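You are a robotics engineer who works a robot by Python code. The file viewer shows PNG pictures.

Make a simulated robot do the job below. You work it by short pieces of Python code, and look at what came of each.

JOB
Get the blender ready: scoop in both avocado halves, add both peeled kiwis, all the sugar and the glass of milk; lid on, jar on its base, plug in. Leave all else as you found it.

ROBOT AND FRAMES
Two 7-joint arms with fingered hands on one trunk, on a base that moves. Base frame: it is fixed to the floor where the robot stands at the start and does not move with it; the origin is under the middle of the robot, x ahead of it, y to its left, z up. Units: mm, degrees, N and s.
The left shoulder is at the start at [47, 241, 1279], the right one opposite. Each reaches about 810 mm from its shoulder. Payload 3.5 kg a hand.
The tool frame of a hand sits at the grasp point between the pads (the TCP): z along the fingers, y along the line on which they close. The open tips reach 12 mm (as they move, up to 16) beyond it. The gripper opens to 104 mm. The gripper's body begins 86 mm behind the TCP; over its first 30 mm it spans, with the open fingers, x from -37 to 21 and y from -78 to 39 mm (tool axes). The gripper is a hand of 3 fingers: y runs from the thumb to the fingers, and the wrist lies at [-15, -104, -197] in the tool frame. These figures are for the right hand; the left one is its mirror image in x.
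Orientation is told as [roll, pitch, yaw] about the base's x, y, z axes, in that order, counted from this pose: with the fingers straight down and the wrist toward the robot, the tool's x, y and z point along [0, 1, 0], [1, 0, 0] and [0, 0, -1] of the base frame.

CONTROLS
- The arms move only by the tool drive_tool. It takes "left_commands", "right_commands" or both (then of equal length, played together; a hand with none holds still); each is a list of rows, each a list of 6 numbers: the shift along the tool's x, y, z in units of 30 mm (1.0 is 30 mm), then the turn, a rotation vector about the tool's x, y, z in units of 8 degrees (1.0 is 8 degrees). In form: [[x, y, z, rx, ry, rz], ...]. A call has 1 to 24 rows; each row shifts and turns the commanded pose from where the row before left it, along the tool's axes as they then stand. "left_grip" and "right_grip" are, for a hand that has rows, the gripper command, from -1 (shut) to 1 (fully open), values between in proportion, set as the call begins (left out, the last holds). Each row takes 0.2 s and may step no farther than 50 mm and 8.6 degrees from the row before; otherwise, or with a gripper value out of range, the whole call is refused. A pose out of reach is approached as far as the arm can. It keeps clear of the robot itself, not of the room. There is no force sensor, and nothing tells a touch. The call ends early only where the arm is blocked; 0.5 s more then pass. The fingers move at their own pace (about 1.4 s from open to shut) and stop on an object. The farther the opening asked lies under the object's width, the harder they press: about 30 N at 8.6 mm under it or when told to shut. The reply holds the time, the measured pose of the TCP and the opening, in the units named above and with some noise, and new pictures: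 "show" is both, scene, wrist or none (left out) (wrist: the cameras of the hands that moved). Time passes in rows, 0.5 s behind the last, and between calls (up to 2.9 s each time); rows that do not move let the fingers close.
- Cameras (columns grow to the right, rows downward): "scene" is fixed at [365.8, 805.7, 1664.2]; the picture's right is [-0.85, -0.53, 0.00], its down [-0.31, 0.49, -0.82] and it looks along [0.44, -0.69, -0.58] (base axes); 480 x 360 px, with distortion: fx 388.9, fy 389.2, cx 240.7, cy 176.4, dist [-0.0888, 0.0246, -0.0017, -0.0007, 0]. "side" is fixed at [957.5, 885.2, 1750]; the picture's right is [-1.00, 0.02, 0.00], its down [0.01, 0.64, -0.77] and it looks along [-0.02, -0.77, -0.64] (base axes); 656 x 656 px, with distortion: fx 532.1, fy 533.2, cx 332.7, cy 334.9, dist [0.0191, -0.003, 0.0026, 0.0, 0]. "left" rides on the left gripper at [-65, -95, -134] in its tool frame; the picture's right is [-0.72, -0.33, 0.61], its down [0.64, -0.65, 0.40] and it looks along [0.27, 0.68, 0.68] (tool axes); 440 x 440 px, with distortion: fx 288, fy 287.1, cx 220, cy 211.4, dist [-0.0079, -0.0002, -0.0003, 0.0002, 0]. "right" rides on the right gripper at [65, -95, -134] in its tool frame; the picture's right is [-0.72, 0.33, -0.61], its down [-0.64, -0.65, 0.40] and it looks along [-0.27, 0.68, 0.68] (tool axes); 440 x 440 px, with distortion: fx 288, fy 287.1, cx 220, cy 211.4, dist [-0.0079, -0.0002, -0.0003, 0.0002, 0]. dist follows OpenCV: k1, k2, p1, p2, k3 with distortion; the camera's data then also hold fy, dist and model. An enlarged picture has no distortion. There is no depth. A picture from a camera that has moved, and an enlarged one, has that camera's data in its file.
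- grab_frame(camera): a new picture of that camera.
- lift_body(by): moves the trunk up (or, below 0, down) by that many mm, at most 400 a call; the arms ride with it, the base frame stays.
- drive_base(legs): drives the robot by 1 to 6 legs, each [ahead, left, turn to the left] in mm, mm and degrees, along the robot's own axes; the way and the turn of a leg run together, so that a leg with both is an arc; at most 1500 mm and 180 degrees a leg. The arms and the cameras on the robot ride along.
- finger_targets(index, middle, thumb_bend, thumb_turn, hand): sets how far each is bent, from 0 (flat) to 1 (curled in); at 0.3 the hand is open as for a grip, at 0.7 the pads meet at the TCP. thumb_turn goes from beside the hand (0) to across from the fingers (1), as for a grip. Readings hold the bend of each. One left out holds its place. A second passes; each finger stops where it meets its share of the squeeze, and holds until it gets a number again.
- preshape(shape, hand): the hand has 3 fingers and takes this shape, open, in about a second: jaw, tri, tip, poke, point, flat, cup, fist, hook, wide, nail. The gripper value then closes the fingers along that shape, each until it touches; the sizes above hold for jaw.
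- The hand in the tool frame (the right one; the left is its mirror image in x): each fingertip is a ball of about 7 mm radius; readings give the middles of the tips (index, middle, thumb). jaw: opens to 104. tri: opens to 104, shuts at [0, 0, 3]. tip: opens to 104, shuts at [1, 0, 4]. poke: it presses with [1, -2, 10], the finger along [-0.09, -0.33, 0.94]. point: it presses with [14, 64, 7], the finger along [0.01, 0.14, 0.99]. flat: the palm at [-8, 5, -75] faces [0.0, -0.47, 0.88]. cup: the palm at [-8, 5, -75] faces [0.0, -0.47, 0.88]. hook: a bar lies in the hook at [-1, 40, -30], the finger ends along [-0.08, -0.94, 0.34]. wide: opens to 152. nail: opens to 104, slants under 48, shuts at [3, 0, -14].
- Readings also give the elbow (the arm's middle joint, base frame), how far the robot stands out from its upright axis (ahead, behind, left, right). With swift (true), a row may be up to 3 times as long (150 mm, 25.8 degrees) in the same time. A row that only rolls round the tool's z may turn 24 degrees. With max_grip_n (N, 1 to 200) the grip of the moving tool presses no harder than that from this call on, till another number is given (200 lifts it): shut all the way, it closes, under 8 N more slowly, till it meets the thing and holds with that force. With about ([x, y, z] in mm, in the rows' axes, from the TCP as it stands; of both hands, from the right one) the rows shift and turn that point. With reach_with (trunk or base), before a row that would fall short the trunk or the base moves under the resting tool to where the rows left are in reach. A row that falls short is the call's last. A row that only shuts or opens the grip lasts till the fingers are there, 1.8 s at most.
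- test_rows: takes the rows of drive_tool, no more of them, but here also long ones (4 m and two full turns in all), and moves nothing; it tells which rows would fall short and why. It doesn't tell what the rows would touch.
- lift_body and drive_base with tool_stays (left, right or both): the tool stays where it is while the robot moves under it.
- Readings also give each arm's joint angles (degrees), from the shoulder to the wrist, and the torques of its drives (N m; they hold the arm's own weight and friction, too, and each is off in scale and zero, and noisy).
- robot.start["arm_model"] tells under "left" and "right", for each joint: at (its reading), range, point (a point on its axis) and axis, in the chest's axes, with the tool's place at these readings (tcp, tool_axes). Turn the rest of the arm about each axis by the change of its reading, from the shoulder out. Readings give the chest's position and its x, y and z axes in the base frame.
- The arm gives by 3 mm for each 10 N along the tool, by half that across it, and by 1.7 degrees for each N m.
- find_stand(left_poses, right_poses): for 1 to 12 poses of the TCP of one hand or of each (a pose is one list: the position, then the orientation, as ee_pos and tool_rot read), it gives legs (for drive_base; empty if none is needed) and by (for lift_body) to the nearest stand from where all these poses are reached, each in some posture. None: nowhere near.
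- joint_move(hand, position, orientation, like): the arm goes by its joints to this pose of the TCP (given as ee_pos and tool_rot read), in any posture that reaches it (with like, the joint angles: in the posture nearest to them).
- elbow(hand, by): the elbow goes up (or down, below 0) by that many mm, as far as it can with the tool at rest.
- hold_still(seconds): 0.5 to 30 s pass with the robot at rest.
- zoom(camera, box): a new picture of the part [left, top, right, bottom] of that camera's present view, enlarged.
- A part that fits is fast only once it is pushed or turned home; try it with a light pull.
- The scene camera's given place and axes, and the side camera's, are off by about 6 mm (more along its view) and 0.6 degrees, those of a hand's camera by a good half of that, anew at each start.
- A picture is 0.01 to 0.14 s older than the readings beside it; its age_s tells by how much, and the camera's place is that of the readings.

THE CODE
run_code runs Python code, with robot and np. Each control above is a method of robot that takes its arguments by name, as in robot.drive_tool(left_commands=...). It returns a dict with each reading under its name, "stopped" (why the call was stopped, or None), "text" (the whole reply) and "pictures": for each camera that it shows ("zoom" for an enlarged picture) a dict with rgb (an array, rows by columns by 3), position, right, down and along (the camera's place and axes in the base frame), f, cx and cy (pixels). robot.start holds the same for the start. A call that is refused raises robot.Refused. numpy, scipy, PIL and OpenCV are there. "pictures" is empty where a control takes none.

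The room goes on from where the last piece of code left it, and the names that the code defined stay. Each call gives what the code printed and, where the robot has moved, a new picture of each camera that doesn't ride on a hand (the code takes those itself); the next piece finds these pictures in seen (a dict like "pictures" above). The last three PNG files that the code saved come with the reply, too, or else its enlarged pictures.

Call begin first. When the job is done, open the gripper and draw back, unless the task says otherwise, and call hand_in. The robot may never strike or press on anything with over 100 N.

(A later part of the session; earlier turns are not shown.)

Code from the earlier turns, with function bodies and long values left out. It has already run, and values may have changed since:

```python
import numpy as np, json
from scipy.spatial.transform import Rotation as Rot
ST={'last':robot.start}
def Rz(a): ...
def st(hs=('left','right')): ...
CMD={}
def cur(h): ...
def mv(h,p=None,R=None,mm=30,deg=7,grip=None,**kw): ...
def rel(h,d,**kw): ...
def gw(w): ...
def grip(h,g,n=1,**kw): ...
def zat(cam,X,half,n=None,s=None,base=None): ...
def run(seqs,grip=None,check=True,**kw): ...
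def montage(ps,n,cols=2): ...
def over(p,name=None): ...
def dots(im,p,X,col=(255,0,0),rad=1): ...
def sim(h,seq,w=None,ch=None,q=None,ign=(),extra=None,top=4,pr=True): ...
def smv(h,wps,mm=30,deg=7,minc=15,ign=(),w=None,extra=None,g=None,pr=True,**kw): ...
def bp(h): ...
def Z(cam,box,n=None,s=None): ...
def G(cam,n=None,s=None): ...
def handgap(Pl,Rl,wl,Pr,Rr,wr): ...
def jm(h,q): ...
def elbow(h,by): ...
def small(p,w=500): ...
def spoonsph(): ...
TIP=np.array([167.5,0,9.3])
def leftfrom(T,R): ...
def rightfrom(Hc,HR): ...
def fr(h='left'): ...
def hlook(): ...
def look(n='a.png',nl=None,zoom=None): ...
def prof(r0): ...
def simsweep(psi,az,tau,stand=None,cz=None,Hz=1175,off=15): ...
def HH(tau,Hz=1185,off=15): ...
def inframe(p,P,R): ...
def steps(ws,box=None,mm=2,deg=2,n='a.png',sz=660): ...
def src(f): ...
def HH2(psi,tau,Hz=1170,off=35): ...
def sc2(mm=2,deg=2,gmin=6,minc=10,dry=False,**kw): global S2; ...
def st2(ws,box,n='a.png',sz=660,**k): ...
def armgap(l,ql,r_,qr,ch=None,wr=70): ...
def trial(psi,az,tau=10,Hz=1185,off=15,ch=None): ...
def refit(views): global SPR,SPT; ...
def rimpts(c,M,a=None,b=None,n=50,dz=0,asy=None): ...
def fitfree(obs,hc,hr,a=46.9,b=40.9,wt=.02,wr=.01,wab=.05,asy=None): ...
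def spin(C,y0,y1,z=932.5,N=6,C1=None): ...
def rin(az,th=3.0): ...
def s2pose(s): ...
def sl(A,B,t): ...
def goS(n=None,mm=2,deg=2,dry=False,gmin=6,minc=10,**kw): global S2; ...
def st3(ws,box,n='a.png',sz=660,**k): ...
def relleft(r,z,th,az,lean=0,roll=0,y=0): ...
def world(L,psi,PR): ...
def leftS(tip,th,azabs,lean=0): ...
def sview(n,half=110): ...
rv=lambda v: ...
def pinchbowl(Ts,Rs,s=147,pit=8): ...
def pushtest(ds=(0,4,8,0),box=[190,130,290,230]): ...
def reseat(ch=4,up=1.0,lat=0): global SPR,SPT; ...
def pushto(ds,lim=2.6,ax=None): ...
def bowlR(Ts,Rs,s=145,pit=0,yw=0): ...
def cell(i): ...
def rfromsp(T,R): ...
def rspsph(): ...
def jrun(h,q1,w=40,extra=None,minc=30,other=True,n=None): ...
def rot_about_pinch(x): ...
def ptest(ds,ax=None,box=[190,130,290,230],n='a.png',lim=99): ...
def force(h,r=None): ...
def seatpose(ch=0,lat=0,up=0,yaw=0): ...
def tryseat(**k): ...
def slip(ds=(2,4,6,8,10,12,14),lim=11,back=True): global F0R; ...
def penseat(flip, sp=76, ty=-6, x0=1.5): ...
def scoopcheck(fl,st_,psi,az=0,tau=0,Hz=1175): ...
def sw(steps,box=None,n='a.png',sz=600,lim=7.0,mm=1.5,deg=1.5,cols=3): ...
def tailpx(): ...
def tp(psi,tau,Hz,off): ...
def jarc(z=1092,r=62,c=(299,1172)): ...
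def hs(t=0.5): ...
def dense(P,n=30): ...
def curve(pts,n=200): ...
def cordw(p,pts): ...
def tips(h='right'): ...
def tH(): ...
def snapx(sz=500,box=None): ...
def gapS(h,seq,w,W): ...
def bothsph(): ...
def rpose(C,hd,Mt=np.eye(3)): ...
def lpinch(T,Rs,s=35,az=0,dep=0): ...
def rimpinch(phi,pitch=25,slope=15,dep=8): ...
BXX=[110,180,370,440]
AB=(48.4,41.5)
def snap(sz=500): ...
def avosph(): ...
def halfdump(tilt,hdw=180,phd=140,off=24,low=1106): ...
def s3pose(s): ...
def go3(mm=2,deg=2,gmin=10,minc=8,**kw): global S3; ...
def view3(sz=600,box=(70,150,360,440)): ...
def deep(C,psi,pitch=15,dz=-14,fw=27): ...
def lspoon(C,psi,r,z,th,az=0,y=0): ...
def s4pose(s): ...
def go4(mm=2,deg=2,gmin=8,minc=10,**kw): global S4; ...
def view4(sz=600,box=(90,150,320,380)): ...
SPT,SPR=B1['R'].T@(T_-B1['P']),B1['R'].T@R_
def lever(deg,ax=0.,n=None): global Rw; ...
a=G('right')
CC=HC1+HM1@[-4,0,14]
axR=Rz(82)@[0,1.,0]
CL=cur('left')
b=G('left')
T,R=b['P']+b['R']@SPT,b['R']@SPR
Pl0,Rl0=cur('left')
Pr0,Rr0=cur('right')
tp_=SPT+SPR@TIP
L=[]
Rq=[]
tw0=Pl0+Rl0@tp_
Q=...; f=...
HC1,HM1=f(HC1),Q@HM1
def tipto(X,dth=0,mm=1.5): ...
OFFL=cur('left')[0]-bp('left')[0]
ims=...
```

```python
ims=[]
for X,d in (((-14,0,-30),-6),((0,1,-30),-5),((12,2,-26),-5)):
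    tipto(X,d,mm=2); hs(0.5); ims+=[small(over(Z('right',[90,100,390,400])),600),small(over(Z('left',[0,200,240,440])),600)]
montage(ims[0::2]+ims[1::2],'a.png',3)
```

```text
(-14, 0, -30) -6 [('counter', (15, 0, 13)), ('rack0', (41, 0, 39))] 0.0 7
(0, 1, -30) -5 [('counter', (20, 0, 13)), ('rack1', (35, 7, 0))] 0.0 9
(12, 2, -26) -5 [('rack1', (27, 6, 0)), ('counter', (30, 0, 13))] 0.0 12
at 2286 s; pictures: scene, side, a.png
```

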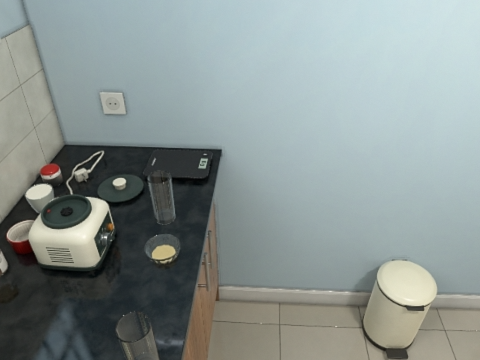

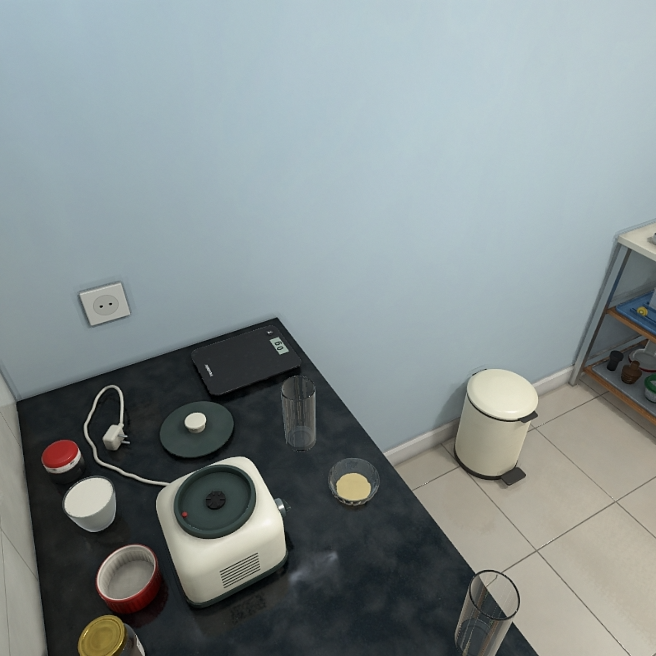

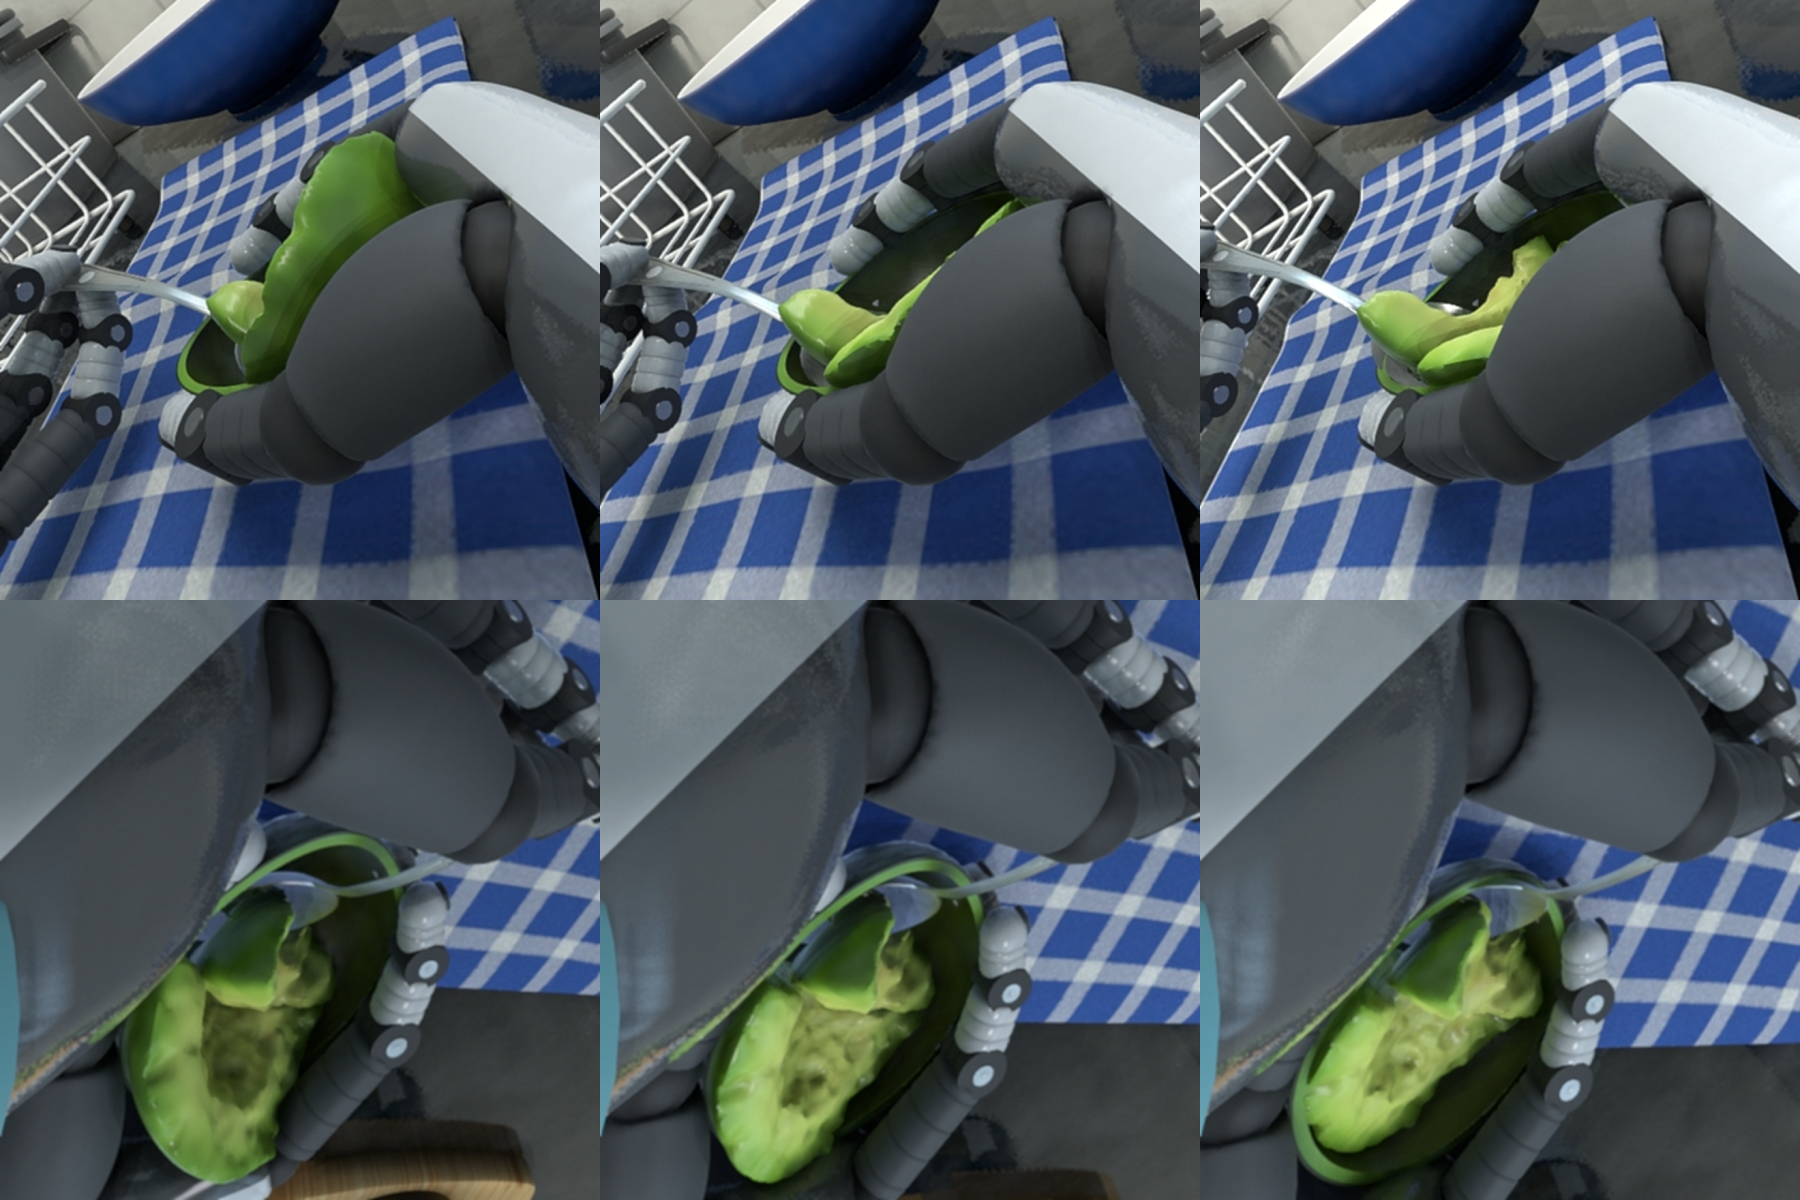

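```python
ims=[]
for X,d in (((17,2,-27),-14),((25,2,-23),-14),((32,1,-14),-10)):
    b=G('left'); tipto(X,d,mm=2); hs(0.3); ims+=[small(over(Z('right',[90,100,390,400])),600),small(over(Z('left',[0,200,240,440])),600)]; print(handgap(*cur('left'),0,*cur('right'),55)[0])
montage(ims[0::2]+ims[1::2],'a.png',3)
```

```text
(17, 2, -27) -14 [('rack1', (28, 0, 0)), ('rack0', (32, 0, 0))] 0.1 20
72.2
(25, 2, -23) -14 [('rack1', (42, 0, 0)), ('rack0', (45, 0, 0))] 0.2 18
56.6
(32, 1, -14) -10 [('rack1', (61, 0, 0)), ('rack0', (62, 0, 0))] 0.1 18
40.1
at 2294 s; pictures: scene, side, a.png
```

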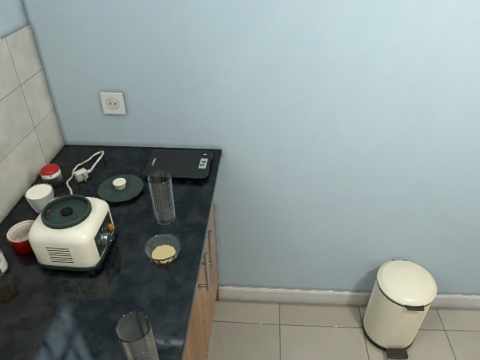

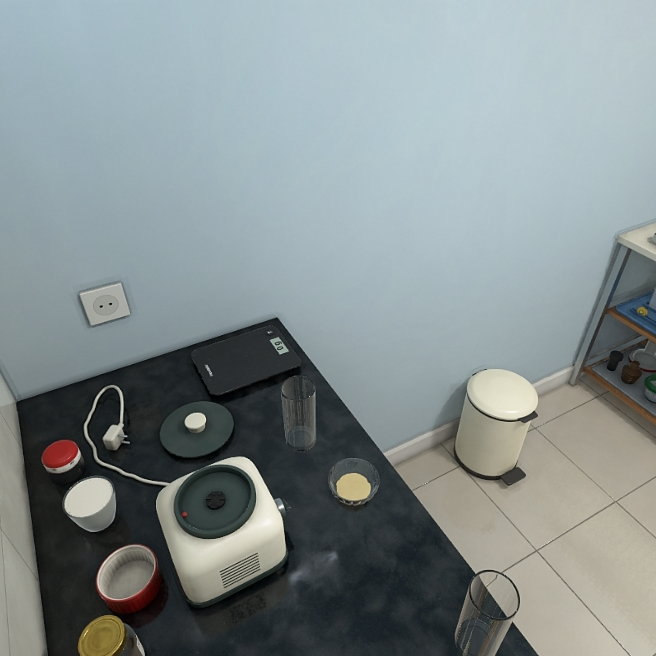

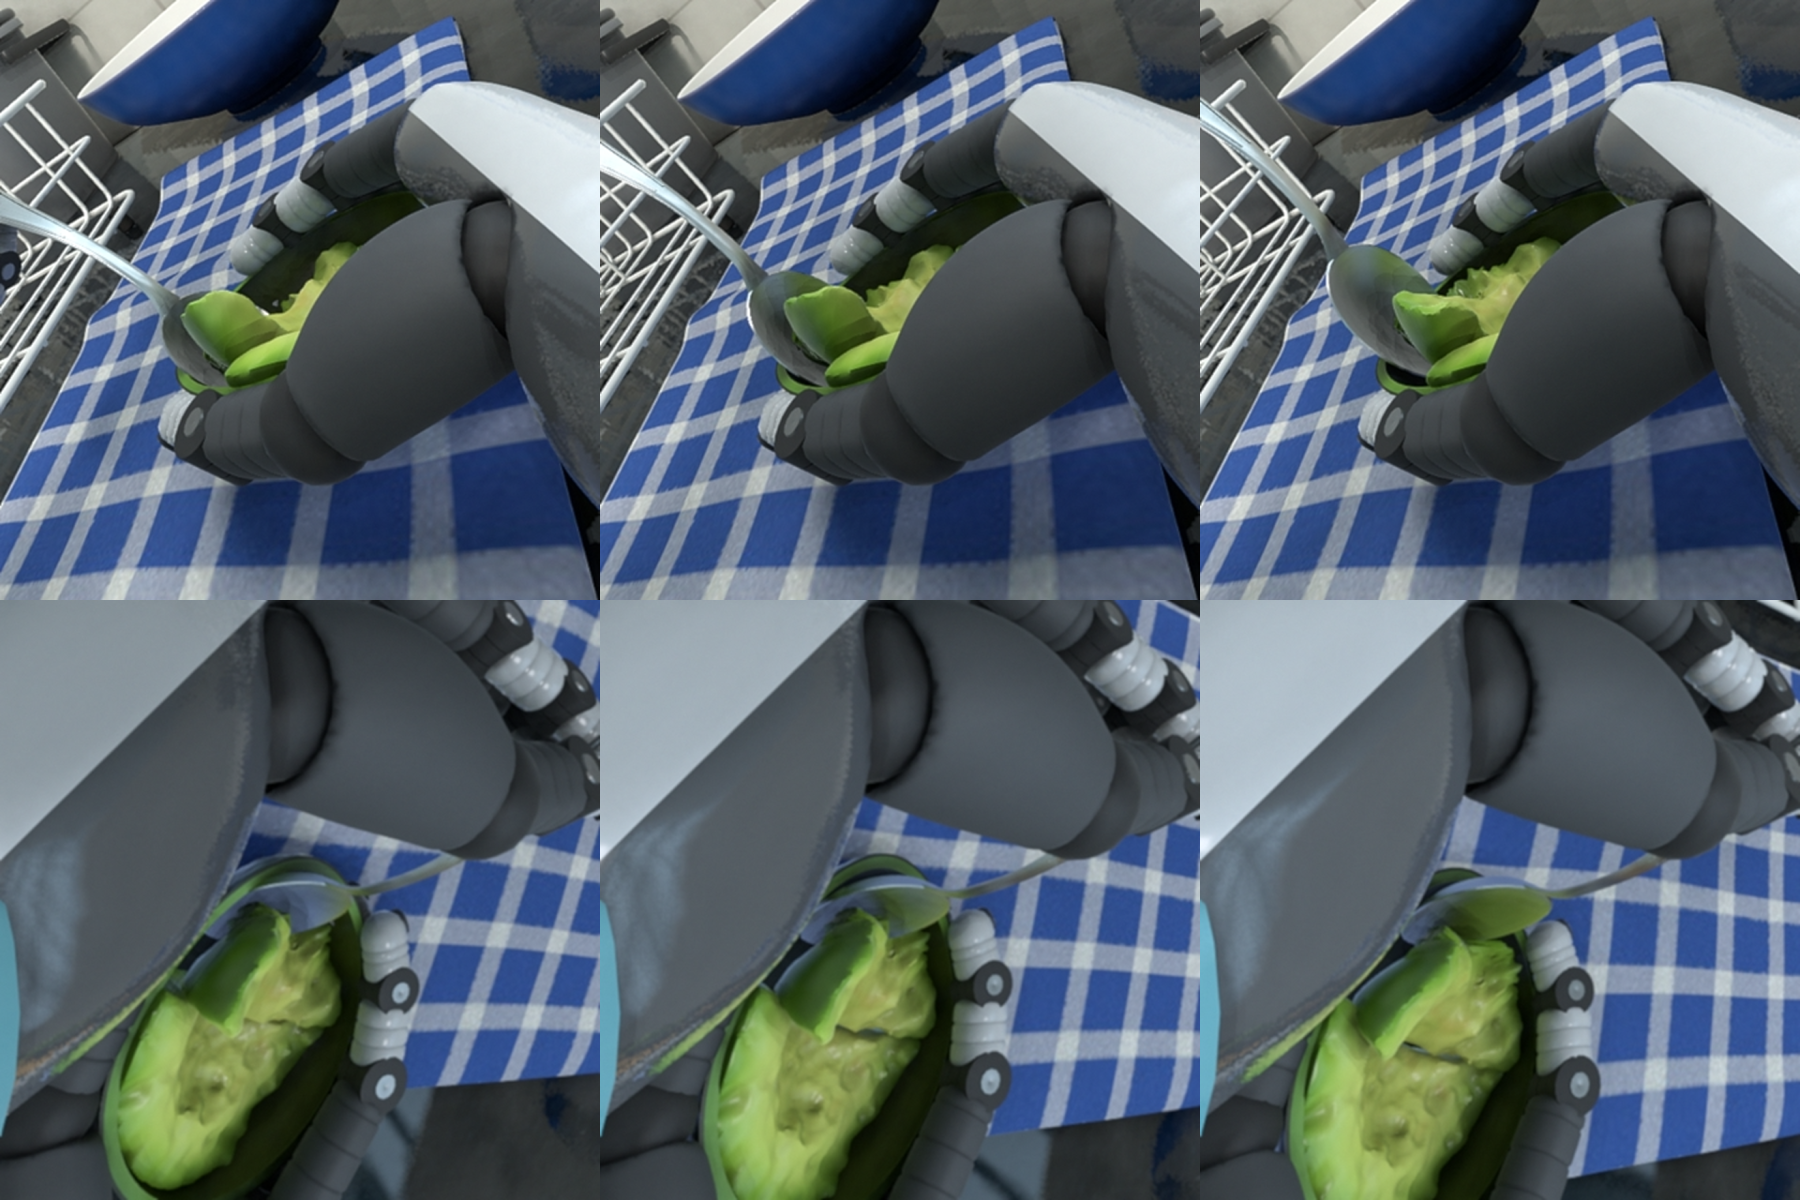

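```python
st()
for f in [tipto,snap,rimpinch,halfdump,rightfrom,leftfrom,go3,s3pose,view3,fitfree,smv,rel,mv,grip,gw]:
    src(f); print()
print(HC1,HM1)
```

```text
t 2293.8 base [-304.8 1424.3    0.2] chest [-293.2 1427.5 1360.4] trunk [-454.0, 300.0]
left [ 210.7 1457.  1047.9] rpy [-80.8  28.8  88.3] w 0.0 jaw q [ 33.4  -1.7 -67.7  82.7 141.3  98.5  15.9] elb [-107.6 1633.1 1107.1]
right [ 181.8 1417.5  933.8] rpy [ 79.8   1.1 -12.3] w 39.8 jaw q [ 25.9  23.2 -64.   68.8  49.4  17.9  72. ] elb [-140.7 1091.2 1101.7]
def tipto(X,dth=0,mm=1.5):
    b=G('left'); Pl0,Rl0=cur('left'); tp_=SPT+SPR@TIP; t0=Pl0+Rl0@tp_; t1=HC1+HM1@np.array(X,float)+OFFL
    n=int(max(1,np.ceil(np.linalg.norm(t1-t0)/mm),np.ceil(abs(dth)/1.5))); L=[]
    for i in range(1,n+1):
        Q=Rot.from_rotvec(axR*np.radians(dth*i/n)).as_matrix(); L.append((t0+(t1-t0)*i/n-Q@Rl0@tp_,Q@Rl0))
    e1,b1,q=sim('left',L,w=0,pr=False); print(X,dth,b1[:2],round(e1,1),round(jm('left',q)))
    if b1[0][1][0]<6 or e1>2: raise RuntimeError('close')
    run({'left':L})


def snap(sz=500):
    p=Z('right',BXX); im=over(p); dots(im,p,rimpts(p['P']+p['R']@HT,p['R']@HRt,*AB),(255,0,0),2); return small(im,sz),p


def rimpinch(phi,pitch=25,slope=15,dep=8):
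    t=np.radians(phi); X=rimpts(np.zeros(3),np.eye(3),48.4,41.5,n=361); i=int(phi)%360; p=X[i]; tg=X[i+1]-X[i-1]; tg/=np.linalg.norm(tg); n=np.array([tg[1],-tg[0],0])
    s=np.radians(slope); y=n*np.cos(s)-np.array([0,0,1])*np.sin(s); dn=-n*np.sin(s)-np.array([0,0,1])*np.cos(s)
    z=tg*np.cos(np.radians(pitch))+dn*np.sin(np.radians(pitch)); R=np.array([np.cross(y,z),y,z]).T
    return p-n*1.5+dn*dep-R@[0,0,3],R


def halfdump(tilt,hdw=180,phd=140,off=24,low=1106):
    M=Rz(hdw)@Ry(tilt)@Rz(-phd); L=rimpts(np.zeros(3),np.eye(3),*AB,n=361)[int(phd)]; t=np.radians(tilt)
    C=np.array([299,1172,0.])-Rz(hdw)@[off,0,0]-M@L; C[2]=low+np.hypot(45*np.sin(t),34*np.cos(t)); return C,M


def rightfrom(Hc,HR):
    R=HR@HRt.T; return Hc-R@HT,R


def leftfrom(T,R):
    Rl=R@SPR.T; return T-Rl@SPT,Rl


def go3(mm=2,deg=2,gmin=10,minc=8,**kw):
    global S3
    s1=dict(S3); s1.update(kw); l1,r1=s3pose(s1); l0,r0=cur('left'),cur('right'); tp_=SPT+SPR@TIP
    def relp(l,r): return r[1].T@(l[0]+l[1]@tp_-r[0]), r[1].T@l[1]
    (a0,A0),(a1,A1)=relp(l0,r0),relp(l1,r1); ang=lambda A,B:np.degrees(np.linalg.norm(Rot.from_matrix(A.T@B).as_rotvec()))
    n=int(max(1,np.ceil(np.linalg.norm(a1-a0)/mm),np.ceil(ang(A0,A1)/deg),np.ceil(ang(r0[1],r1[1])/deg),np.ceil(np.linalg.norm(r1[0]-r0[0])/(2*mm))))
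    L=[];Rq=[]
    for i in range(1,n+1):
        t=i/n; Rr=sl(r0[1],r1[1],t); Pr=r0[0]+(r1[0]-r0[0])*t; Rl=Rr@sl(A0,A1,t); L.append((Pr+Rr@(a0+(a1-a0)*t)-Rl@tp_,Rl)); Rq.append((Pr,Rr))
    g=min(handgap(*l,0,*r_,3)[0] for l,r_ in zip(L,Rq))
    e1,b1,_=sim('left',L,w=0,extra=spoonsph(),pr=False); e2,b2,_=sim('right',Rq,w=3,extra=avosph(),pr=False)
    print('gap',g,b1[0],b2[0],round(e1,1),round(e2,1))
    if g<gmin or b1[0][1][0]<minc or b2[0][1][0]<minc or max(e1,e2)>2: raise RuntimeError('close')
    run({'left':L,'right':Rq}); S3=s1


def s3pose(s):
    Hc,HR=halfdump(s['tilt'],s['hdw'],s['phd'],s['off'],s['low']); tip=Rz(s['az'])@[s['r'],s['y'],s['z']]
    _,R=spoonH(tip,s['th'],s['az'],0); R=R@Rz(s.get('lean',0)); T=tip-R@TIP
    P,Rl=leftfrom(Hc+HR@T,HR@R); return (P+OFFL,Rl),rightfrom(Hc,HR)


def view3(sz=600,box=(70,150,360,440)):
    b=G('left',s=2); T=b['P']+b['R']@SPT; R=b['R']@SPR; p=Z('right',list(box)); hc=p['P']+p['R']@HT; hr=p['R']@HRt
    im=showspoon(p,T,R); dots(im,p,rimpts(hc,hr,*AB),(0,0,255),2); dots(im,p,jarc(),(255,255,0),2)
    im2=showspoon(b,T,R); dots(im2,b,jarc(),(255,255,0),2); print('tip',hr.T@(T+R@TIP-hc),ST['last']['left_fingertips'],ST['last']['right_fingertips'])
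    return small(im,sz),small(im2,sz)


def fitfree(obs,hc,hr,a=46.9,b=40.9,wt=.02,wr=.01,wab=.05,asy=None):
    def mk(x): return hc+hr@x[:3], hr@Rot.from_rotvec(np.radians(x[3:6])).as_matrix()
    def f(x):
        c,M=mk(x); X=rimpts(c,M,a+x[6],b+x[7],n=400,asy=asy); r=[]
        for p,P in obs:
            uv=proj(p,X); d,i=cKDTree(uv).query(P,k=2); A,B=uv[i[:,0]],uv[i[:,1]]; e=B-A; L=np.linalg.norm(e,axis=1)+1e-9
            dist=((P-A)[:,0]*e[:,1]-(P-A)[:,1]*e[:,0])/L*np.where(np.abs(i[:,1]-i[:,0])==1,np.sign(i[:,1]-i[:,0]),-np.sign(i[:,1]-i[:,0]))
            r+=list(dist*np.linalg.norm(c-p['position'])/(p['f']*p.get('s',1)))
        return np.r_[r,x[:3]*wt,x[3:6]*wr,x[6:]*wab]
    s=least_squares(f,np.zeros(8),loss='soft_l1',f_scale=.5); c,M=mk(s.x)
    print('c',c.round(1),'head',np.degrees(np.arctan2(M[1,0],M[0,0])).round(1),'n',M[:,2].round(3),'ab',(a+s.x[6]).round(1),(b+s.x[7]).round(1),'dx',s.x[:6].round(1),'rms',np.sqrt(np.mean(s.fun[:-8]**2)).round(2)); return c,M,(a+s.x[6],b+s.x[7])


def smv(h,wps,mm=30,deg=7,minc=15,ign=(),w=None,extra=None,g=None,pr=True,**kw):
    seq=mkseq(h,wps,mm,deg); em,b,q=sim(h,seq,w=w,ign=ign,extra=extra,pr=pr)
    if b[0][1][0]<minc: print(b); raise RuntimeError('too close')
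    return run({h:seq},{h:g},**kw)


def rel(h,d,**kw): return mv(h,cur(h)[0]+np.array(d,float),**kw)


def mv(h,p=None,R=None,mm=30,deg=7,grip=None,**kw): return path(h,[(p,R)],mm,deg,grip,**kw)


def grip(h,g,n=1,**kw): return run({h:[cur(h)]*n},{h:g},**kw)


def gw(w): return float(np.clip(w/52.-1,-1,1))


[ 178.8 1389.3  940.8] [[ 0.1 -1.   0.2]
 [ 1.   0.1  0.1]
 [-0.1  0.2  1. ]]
at 2294 s; pictures: none, as the robot has not moved
```

```python
tipto((35,1,-4)); tipto((39,1,8)); 
a,p=snap(600); b=G('left',s=2); montage([a,small(over(b),600)],'m')
print(ST['last']['left_fingertips'],ST['last']['right_fingertips'])
```

```text
(35, 1, -4) 0 [('rack1', (74, 6, 11)), ('rack0', (75, 6, 10))] 0.0 16
(39, 1, 8) 0 [('rack1', (72, 8, 11)), ('rack0', (73, 8, 10))] 0.0 15
Traceback (most recent call last):
  File "code509", line 2, in <module>
    a,p=snap(600); b=G('left',s=2); montage([a,small(over(b),600)],'m')
                                    ~~~~~~~^^^^^^^^^^^^^^^^^^^^^^^^^^^^
  File "code24", line 7, in montage
    Image.fromarray(M).save(n)
    ~~~~~~~~~~~~~~~~~~~~~~~^^^
ValueError: unknown file extension:
at 2298 s; pictures: scene, side, 4083_zoom.png
```

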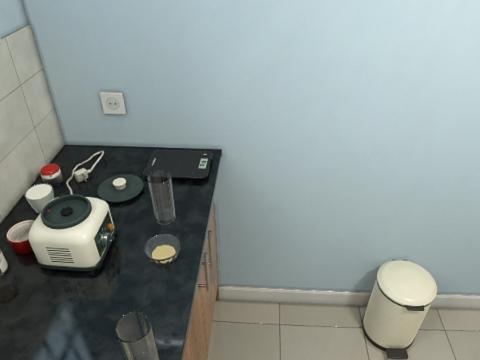

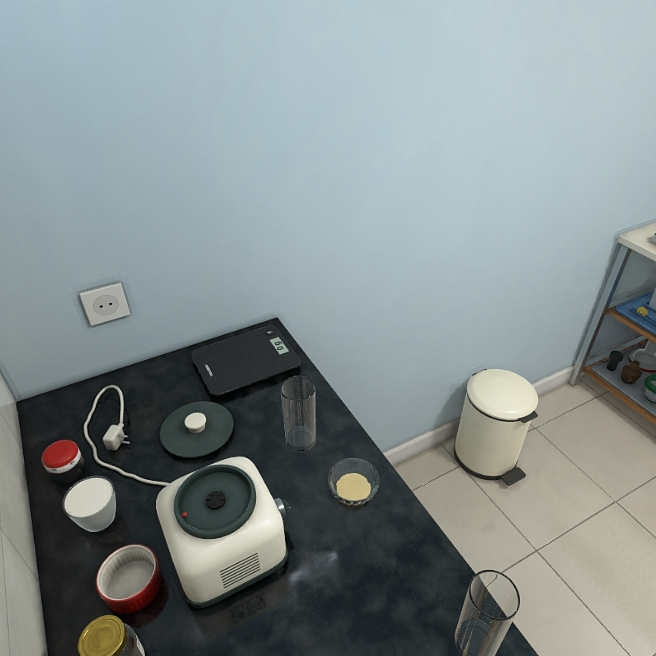

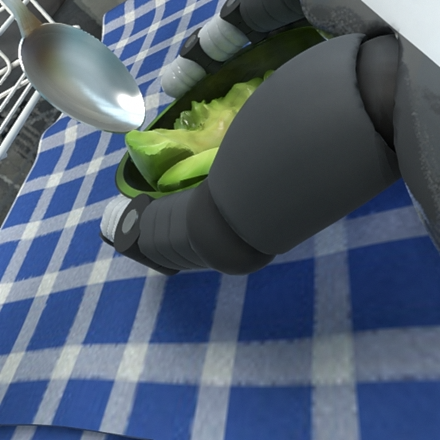

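```python
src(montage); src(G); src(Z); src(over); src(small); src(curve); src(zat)
tipto((45,1,25),mm=3)
a,p=snap(600); b=G('left',s=2); montage([a,small(over(b),600)],'m.png')
print(ST['last']['left_fingertips'],ST['last']['right_fingertips'])
```

```text
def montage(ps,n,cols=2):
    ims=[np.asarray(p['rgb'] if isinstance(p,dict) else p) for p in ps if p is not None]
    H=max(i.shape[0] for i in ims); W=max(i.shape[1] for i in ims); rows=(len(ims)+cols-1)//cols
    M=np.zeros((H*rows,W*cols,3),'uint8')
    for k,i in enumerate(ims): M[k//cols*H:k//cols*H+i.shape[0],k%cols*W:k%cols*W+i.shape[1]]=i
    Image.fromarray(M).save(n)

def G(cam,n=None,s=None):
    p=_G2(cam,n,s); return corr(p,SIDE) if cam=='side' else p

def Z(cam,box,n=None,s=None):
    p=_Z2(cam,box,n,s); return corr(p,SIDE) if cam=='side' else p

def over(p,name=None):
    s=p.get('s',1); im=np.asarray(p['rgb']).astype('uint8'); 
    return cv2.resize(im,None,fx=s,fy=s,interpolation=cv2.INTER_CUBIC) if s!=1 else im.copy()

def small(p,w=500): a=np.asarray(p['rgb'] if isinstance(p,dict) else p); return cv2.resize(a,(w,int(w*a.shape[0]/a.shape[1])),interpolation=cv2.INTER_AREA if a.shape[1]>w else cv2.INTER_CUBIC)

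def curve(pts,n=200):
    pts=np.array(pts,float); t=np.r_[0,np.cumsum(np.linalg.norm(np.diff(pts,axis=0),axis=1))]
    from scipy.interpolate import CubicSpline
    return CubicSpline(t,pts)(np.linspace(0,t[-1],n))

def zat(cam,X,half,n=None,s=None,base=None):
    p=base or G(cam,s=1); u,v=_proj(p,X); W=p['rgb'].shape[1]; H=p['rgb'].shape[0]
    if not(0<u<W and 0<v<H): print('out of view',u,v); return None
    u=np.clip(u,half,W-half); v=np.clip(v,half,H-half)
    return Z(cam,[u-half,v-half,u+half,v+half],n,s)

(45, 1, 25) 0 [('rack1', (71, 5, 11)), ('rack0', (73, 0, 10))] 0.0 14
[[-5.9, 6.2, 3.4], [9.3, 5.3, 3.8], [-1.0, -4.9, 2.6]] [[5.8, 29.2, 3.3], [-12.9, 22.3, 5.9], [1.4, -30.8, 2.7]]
at 2299 s; pictures: scene, side, m.png
```

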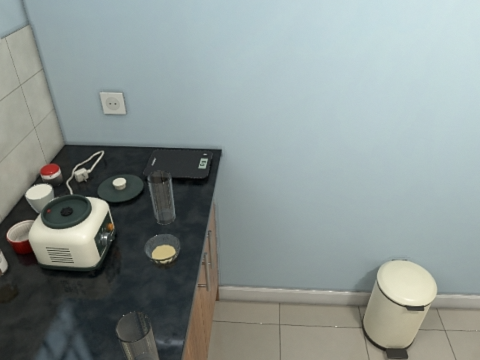

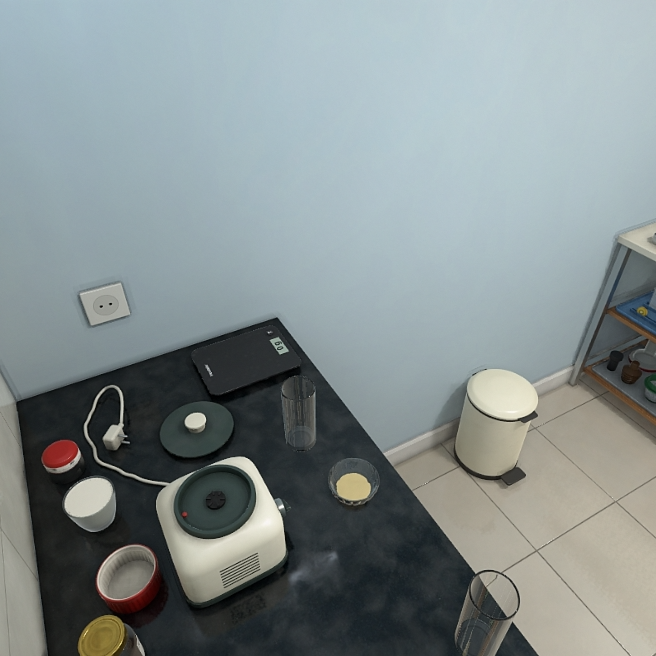

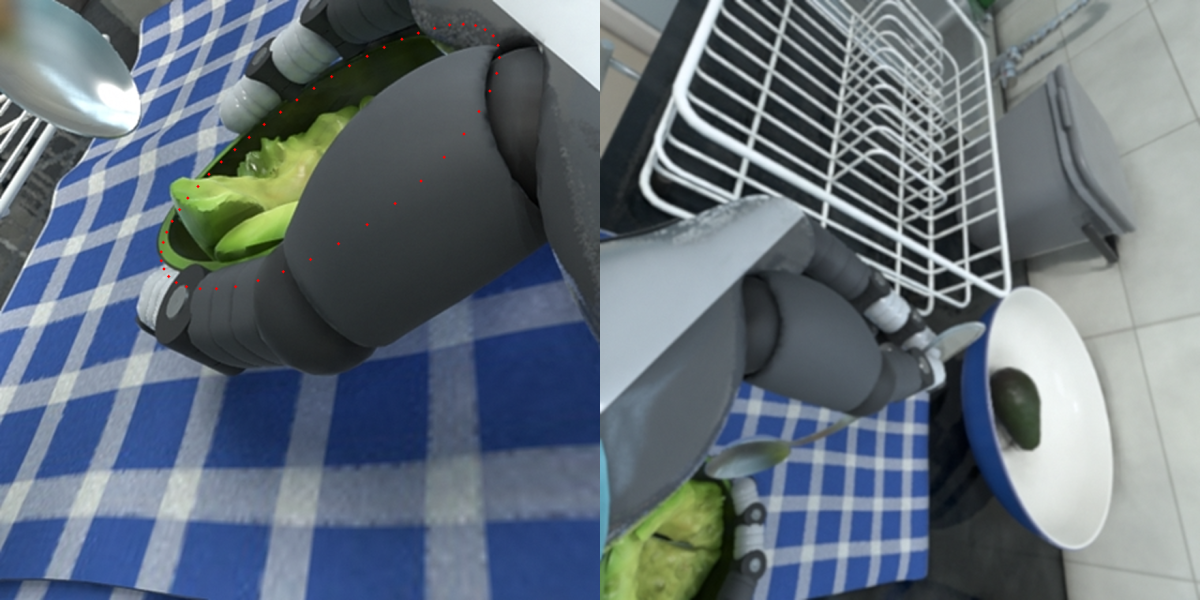

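```python
hits=[i for i in range(440,511) if (lambda s: s and ('rimpinch(' in s))( (lambda: __import__('linecache').getlines('code%d'%i) and ''.join(__import__('linecache').getlines('code%d'%i)))() )]
print(hits); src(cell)
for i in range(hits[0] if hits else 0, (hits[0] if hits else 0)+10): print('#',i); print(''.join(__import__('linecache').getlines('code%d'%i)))
```

```text
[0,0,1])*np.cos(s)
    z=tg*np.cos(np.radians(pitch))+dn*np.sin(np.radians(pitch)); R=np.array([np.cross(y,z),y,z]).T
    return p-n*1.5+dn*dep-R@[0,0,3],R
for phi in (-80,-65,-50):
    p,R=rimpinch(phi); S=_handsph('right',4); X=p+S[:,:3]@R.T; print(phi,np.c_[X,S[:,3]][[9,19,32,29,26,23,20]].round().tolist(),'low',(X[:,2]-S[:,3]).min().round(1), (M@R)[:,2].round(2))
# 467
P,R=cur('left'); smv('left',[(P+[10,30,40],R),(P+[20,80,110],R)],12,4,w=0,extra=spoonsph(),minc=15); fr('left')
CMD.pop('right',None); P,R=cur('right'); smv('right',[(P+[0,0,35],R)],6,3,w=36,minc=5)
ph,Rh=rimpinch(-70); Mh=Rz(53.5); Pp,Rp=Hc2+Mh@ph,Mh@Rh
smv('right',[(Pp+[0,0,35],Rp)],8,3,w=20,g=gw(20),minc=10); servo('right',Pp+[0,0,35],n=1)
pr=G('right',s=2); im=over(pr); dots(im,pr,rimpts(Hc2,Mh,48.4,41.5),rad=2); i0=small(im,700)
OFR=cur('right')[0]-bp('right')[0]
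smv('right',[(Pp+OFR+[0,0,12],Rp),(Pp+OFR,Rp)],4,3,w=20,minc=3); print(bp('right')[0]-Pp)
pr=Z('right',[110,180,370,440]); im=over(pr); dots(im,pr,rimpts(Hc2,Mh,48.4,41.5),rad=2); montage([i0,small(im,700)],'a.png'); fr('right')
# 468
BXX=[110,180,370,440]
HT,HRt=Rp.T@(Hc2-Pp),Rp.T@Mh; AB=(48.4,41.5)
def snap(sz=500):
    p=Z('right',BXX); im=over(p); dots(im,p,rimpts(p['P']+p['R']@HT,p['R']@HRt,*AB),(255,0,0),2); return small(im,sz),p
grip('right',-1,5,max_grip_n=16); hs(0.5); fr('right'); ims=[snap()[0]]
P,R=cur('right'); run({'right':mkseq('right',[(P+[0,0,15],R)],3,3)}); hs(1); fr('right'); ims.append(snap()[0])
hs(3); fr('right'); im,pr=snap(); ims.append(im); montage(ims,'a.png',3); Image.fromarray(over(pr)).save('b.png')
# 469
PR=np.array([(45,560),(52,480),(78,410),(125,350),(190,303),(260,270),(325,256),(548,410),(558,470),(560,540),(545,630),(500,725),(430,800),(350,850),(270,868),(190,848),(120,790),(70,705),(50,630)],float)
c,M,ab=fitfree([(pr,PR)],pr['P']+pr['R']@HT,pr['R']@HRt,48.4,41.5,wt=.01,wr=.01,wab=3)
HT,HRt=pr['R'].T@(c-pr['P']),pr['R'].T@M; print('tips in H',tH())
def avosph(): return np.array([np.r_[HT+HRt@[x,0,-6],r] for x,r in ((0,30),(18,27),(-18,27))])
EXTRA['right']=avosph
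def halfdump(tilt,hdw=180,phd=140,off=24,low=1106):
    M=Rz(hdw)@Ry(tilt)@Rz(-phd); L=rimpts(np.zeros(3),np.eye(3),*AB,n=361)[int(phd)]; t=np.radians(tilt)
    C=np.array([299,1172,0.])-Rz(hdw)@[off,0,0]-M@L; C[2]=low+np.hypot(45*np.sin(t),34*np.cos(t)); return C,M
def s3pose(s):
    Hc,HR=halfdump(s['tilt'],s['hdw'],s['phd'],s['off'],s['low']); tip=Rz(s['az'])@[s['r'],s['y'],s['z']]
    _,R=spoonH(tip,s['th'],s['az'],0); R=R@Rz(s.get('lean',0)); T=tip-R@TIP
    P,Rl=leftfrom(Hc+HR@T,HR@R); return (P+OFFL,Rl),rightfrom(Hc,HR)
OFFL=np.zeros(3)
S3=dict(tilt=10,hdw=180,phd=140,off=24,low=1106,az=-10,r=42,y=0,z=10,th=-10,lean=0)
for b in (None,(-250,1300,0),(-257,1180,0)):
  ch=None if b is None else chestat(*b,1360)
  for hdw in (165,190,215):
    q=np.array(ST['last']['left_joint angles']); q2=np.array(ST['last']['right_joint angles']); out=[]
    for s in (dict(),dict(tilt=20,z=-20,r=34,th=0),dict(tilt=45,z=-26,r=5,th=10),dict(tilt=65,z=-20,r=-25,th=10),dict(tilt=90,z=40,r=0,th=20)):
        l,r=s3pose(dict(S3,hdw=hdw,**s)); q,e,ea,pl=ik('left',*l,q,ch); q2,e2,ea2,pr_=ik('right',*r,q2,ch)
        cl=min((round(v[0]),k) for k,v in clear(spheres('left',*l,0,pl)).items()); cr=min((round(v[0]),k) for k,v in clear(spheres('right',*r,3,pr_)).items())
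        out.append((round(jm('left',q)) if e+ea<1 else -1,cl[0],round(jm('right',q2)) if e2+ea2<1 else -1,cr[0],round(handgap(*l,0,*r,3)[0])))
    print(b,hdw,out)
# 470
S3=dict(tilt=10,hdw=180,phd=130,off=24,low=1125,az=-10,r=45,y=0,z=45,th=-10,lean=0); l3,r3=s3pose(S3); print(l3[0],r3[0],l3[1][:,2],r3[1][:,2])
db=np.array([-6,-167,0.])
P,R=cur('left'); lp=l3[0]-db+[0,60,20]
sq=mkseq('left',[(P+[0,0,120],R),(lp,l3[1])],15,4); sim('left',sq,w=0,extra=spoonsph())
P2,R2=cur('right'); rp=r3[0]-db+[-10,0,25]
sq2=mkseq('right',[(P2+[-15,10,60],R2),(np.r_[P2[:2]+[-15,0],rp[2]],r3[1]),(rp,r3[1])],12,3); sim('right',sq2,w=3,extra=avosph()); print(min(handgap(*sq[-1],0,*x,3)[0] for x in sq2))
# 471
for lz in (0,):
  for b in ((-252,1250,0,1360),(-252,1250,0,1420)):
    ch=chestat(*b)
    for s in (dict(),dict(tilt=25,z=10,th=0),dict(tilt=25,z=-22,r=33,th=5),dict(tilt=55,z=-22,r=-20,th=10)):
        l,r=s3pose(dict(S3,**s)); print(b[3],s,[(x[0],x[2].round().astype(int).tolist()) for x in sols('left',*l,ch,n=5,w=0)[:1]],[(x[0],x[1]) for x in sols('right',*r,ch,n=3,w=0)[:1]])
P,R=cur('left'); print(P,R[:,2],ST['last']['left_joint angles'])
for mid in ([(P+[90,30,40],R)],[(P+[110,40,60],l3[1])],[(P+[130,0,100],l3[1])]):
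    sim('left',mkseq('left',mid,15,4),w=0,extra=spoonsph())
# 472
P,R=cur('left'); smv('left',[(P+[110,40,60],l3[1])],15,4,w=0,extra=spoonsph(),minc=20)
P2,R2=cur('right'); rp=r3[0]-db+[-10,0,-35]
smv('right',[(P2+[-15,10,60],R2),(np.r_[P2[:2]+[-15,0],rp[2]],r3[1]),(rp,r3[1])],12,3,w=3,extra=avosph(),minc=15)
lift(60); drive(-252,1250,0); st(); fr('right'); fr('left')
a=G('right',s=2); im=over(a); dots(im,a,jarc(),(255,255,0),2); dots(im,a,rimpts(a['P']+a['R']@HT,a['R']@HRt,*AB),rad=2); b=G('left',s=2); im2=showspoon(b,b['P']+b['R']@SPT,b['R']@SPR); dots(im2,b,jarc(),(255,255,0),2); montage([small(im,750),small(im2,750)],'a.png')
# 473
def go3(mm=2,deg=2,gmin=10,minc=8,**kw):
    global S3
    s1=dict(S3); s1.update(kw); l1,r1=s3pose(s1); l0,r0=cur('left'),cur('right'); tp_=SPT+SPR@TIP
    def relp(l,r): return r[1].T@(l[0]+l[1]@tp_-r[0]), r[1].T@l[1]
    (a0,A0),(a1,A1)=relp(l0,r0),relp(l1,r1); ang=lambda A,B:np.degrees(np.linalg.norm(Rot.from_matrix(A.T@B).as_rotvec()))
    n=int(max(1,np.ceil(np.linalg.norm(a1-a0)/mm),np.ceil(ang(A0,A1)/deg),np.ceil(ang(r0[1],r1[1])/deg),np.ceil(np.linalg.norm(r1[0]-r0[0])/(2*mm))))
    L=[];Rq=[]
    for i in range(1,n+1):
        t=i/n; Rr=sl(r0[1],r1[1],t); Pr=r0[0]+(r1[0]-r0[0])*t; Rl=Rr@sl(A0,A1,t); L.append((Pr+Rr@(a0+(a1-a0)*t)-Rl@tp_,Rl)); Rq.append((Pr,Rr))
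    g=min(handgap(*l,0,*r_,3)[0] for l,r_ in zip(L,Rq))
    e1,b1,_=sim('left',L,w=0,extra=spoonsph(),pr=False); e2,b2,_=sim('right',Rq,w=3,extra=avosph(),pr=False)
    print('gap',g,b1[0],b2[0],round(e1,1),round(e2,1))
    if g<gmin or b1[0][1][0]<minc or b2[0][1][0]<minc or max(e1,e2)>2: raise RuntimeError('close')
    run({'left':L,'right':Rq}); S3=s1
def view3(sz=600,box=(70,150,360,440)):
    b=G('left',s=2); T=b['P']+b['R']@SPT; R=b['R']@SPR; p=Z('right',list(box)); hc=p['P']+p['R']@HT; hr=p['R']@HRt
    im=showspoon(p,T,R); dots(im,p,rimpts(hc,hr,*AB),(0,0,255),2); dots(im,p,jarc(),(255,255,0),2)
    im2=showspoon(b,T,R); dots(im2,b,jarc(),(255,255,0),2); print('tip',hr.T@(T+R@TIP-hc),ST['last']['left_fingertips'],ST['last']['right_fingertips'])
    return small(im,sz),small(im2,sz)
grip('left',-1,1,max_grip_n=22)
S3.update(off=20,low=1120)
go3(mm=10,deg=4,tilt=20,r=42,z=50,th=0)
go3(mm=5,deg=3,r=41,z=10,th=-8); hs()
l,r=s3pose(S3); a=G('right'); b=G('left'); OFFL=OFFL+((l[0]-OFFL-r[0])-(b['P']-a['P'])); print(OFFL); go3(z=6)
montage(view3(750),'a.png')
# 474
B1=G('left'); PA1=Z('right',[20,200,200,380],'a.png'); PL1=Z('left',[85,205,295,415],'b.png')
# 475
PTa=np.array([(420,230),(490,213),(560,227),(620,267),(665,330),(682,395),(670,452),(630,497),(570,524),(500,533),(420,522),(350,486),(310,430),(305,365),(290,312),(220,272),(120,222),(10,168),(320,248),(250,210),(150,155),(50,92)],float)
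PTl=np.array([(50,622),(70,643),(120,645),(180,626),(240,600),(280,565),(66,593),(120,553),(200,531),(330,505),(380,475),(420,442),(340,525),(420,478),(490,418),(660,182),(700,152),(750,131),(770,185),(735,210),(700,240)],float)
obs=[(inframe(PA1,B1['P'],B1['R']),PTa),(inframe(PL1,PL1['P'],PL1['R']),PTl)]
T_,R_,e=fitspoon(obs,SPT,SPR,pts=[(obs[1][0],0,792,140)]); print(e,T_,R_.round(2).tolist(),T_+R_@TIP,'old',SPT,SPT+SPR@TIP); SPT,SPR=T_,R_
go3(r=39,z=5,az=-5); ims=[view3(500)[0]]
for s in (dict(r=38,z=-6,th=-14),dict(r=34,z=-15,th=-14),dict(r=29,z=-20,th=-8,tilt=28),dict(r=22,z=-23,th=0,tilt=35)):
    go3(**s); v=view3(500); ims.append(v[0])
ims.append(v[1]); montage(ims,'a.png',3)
at 2299 s; pictures: none, as the robot has not moved
```

```python
P,R=cur('left'); smv('left',[(P+[10,20,30],R),(P+[40,40,80],R)],12,4,w=0,extra=spoonsph(),minc=15); fr('left')
ims=[]
for w in (50,58,68,80):
    grip('right',gw(w),2); print(w,ST['last']['right_fingertips']); ims.append(snap(450)[0])
b=G('left',s=2); montage(ims+[small(over(b),450)],'m.png',3)
```

```text
left ikerr 0.2 q [ 42.8   4.6 -57.   97.2 149.4 102.8  -0.8] elb [ -65.3 1669.5 1140.3] [('counter', (65, 0, 49)), ('rack1', (71, 0, 11)), ('rack2', (73, 1, 13)), ('rack0', (74, 0, 10))]
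0.0 [[-5.9, 6.2, 3.4], [11.4, 4.8, 2.7], [-1.0, -4.9, 2.6]] [0.7, 0.71, 0.7, 1.0]
  dev right [-0.4 -1.9 -2.5] 0.3
50 [[6.5, 31.3, 4.1], [-10.7, 34.5, 2.7], [0.0, -33.4, 3.1]]
  dev right [-0.4 -2.2 -2.6] 0.3
58 [[6.1, 36.0, 3.3], [-10.7, 35.8, 4.3], [-0.4, -37.3, 3.1]]
  dev right [-0.4 -2.2 -2.7] 0.3
68 [[6.1, 41.1, 4.2], [-10.9, 41.4, 4.2], [0.0, -42.1, 2.8]]
  dev right [-0.4 -2.2 -2.6] 0.3
80 [[6.1, 46.8, 3.1], [-11.7, 47.6, 3.8], [-0.1, -49.2, 2.8]]
at 2306 s; pictures: scene, side, m.png
```

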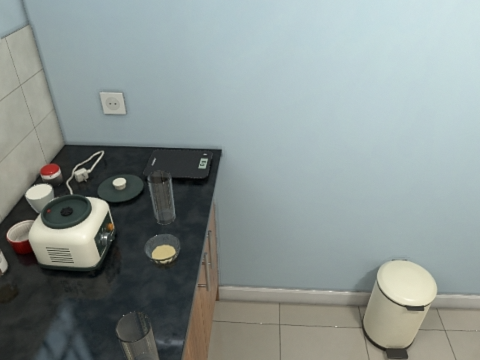

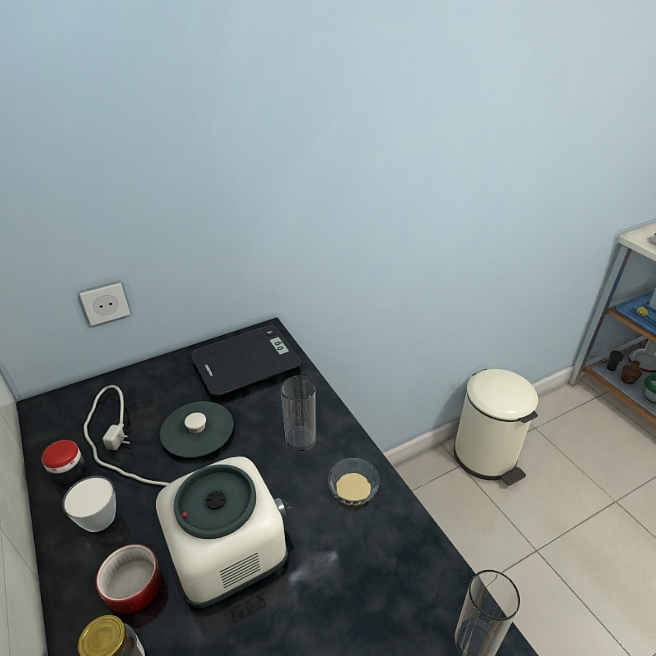

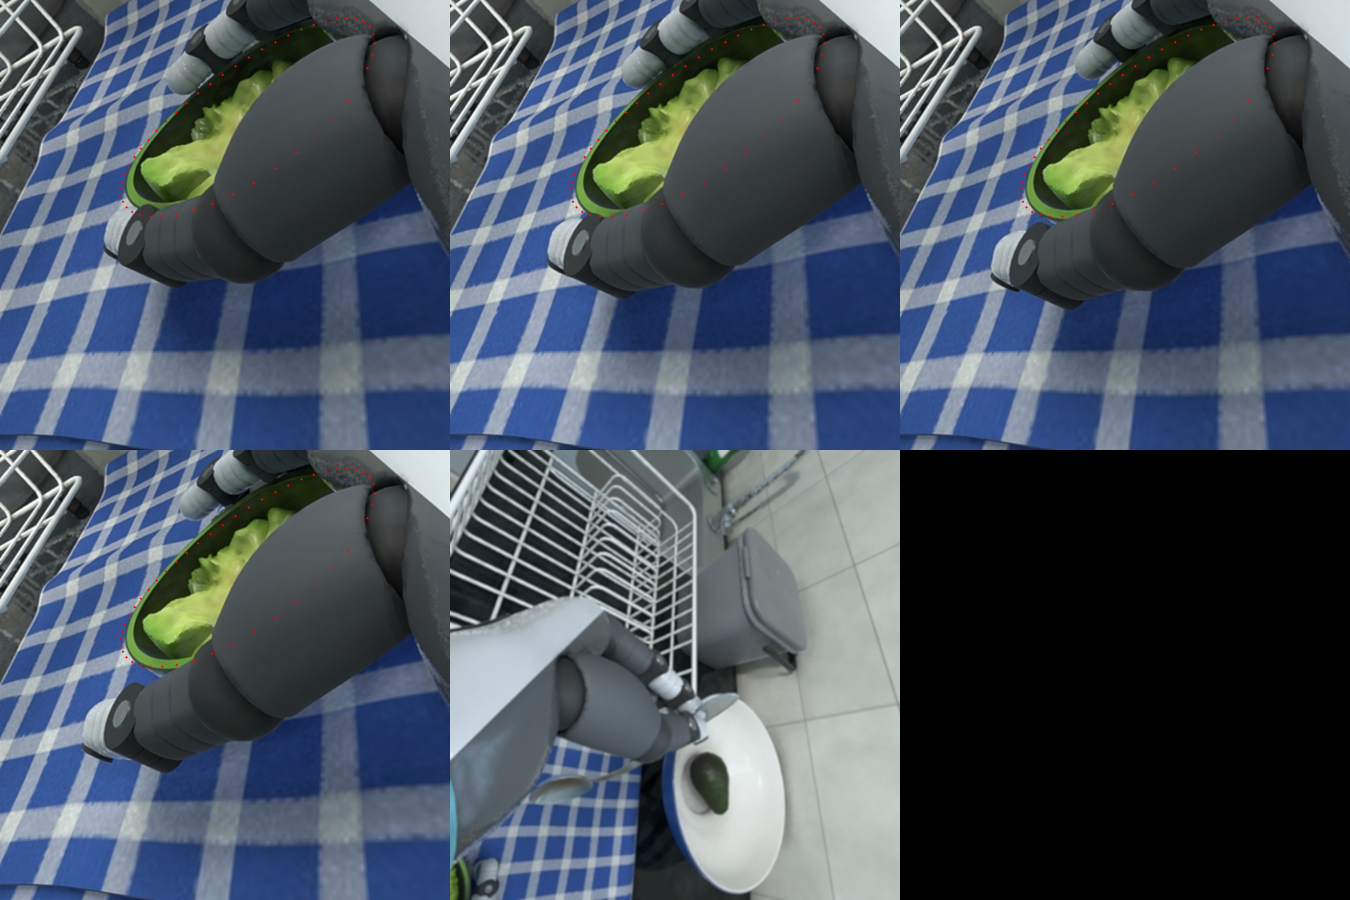

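```python
grip('right',gw(100),3); CMD.pop('right',None); P,R=cur('right')
ims=[]
for d in ([0,-1,8],[0,-2,20],[0,-2,45]):
    smv('right',[(P+d,R)],4,3,w=100,minc=0); p=Z('right',BXX); im=over(p); dots(im,p,rimpts(HC1,HM1,*AB),rad=2); ims.append(small(im,500))
montage(ims,'m.png',3); fr('right')
```

```text
dev right [-0.4 -2.2 -2.6] 0.3
right ikerr 0.0 q [ 25.3  24.  -62.7  70.9  49.8  16.4  71. ] elb [-147.1 1088.1 1102.1] [('counter', (9, 0, 36)), ('board4', (70, 0, 36)), ('jhandle', (73, 2, 10)), ('board3', (90, 0, 36))]
right ikerr 0.1 q [ 24.   24.9 -59.9  74.5  50.5  13.4  69. ] elb [-152.6 1083.1 1101.4] [('counter', (17, 0, 36)), ('jhandle', (72, 3, 11)), ('board4', (72, 0, 36)), ('board3', (91, 0, 36))]
right ikerr 0.1 q [ 20.7  25.4 -53.2  81.4  51.3   6.7  64.9] elb [-165.2 1078.7 1097.7] [('counter', (30, 0, 36)), ('jhandle', (72, 6, 11)), ('board4', (76, 0, 36)), ('board3', (95, 0, 36))]
95.3 [[6.0, 55.8, 3.6], [-11.0, 57.2, 3.7], [0.1, -56.6, 1.9]] [0.32, 0.32, 0.35, 0.98]
at 2316 s; pictures: scene, side, m.png
```

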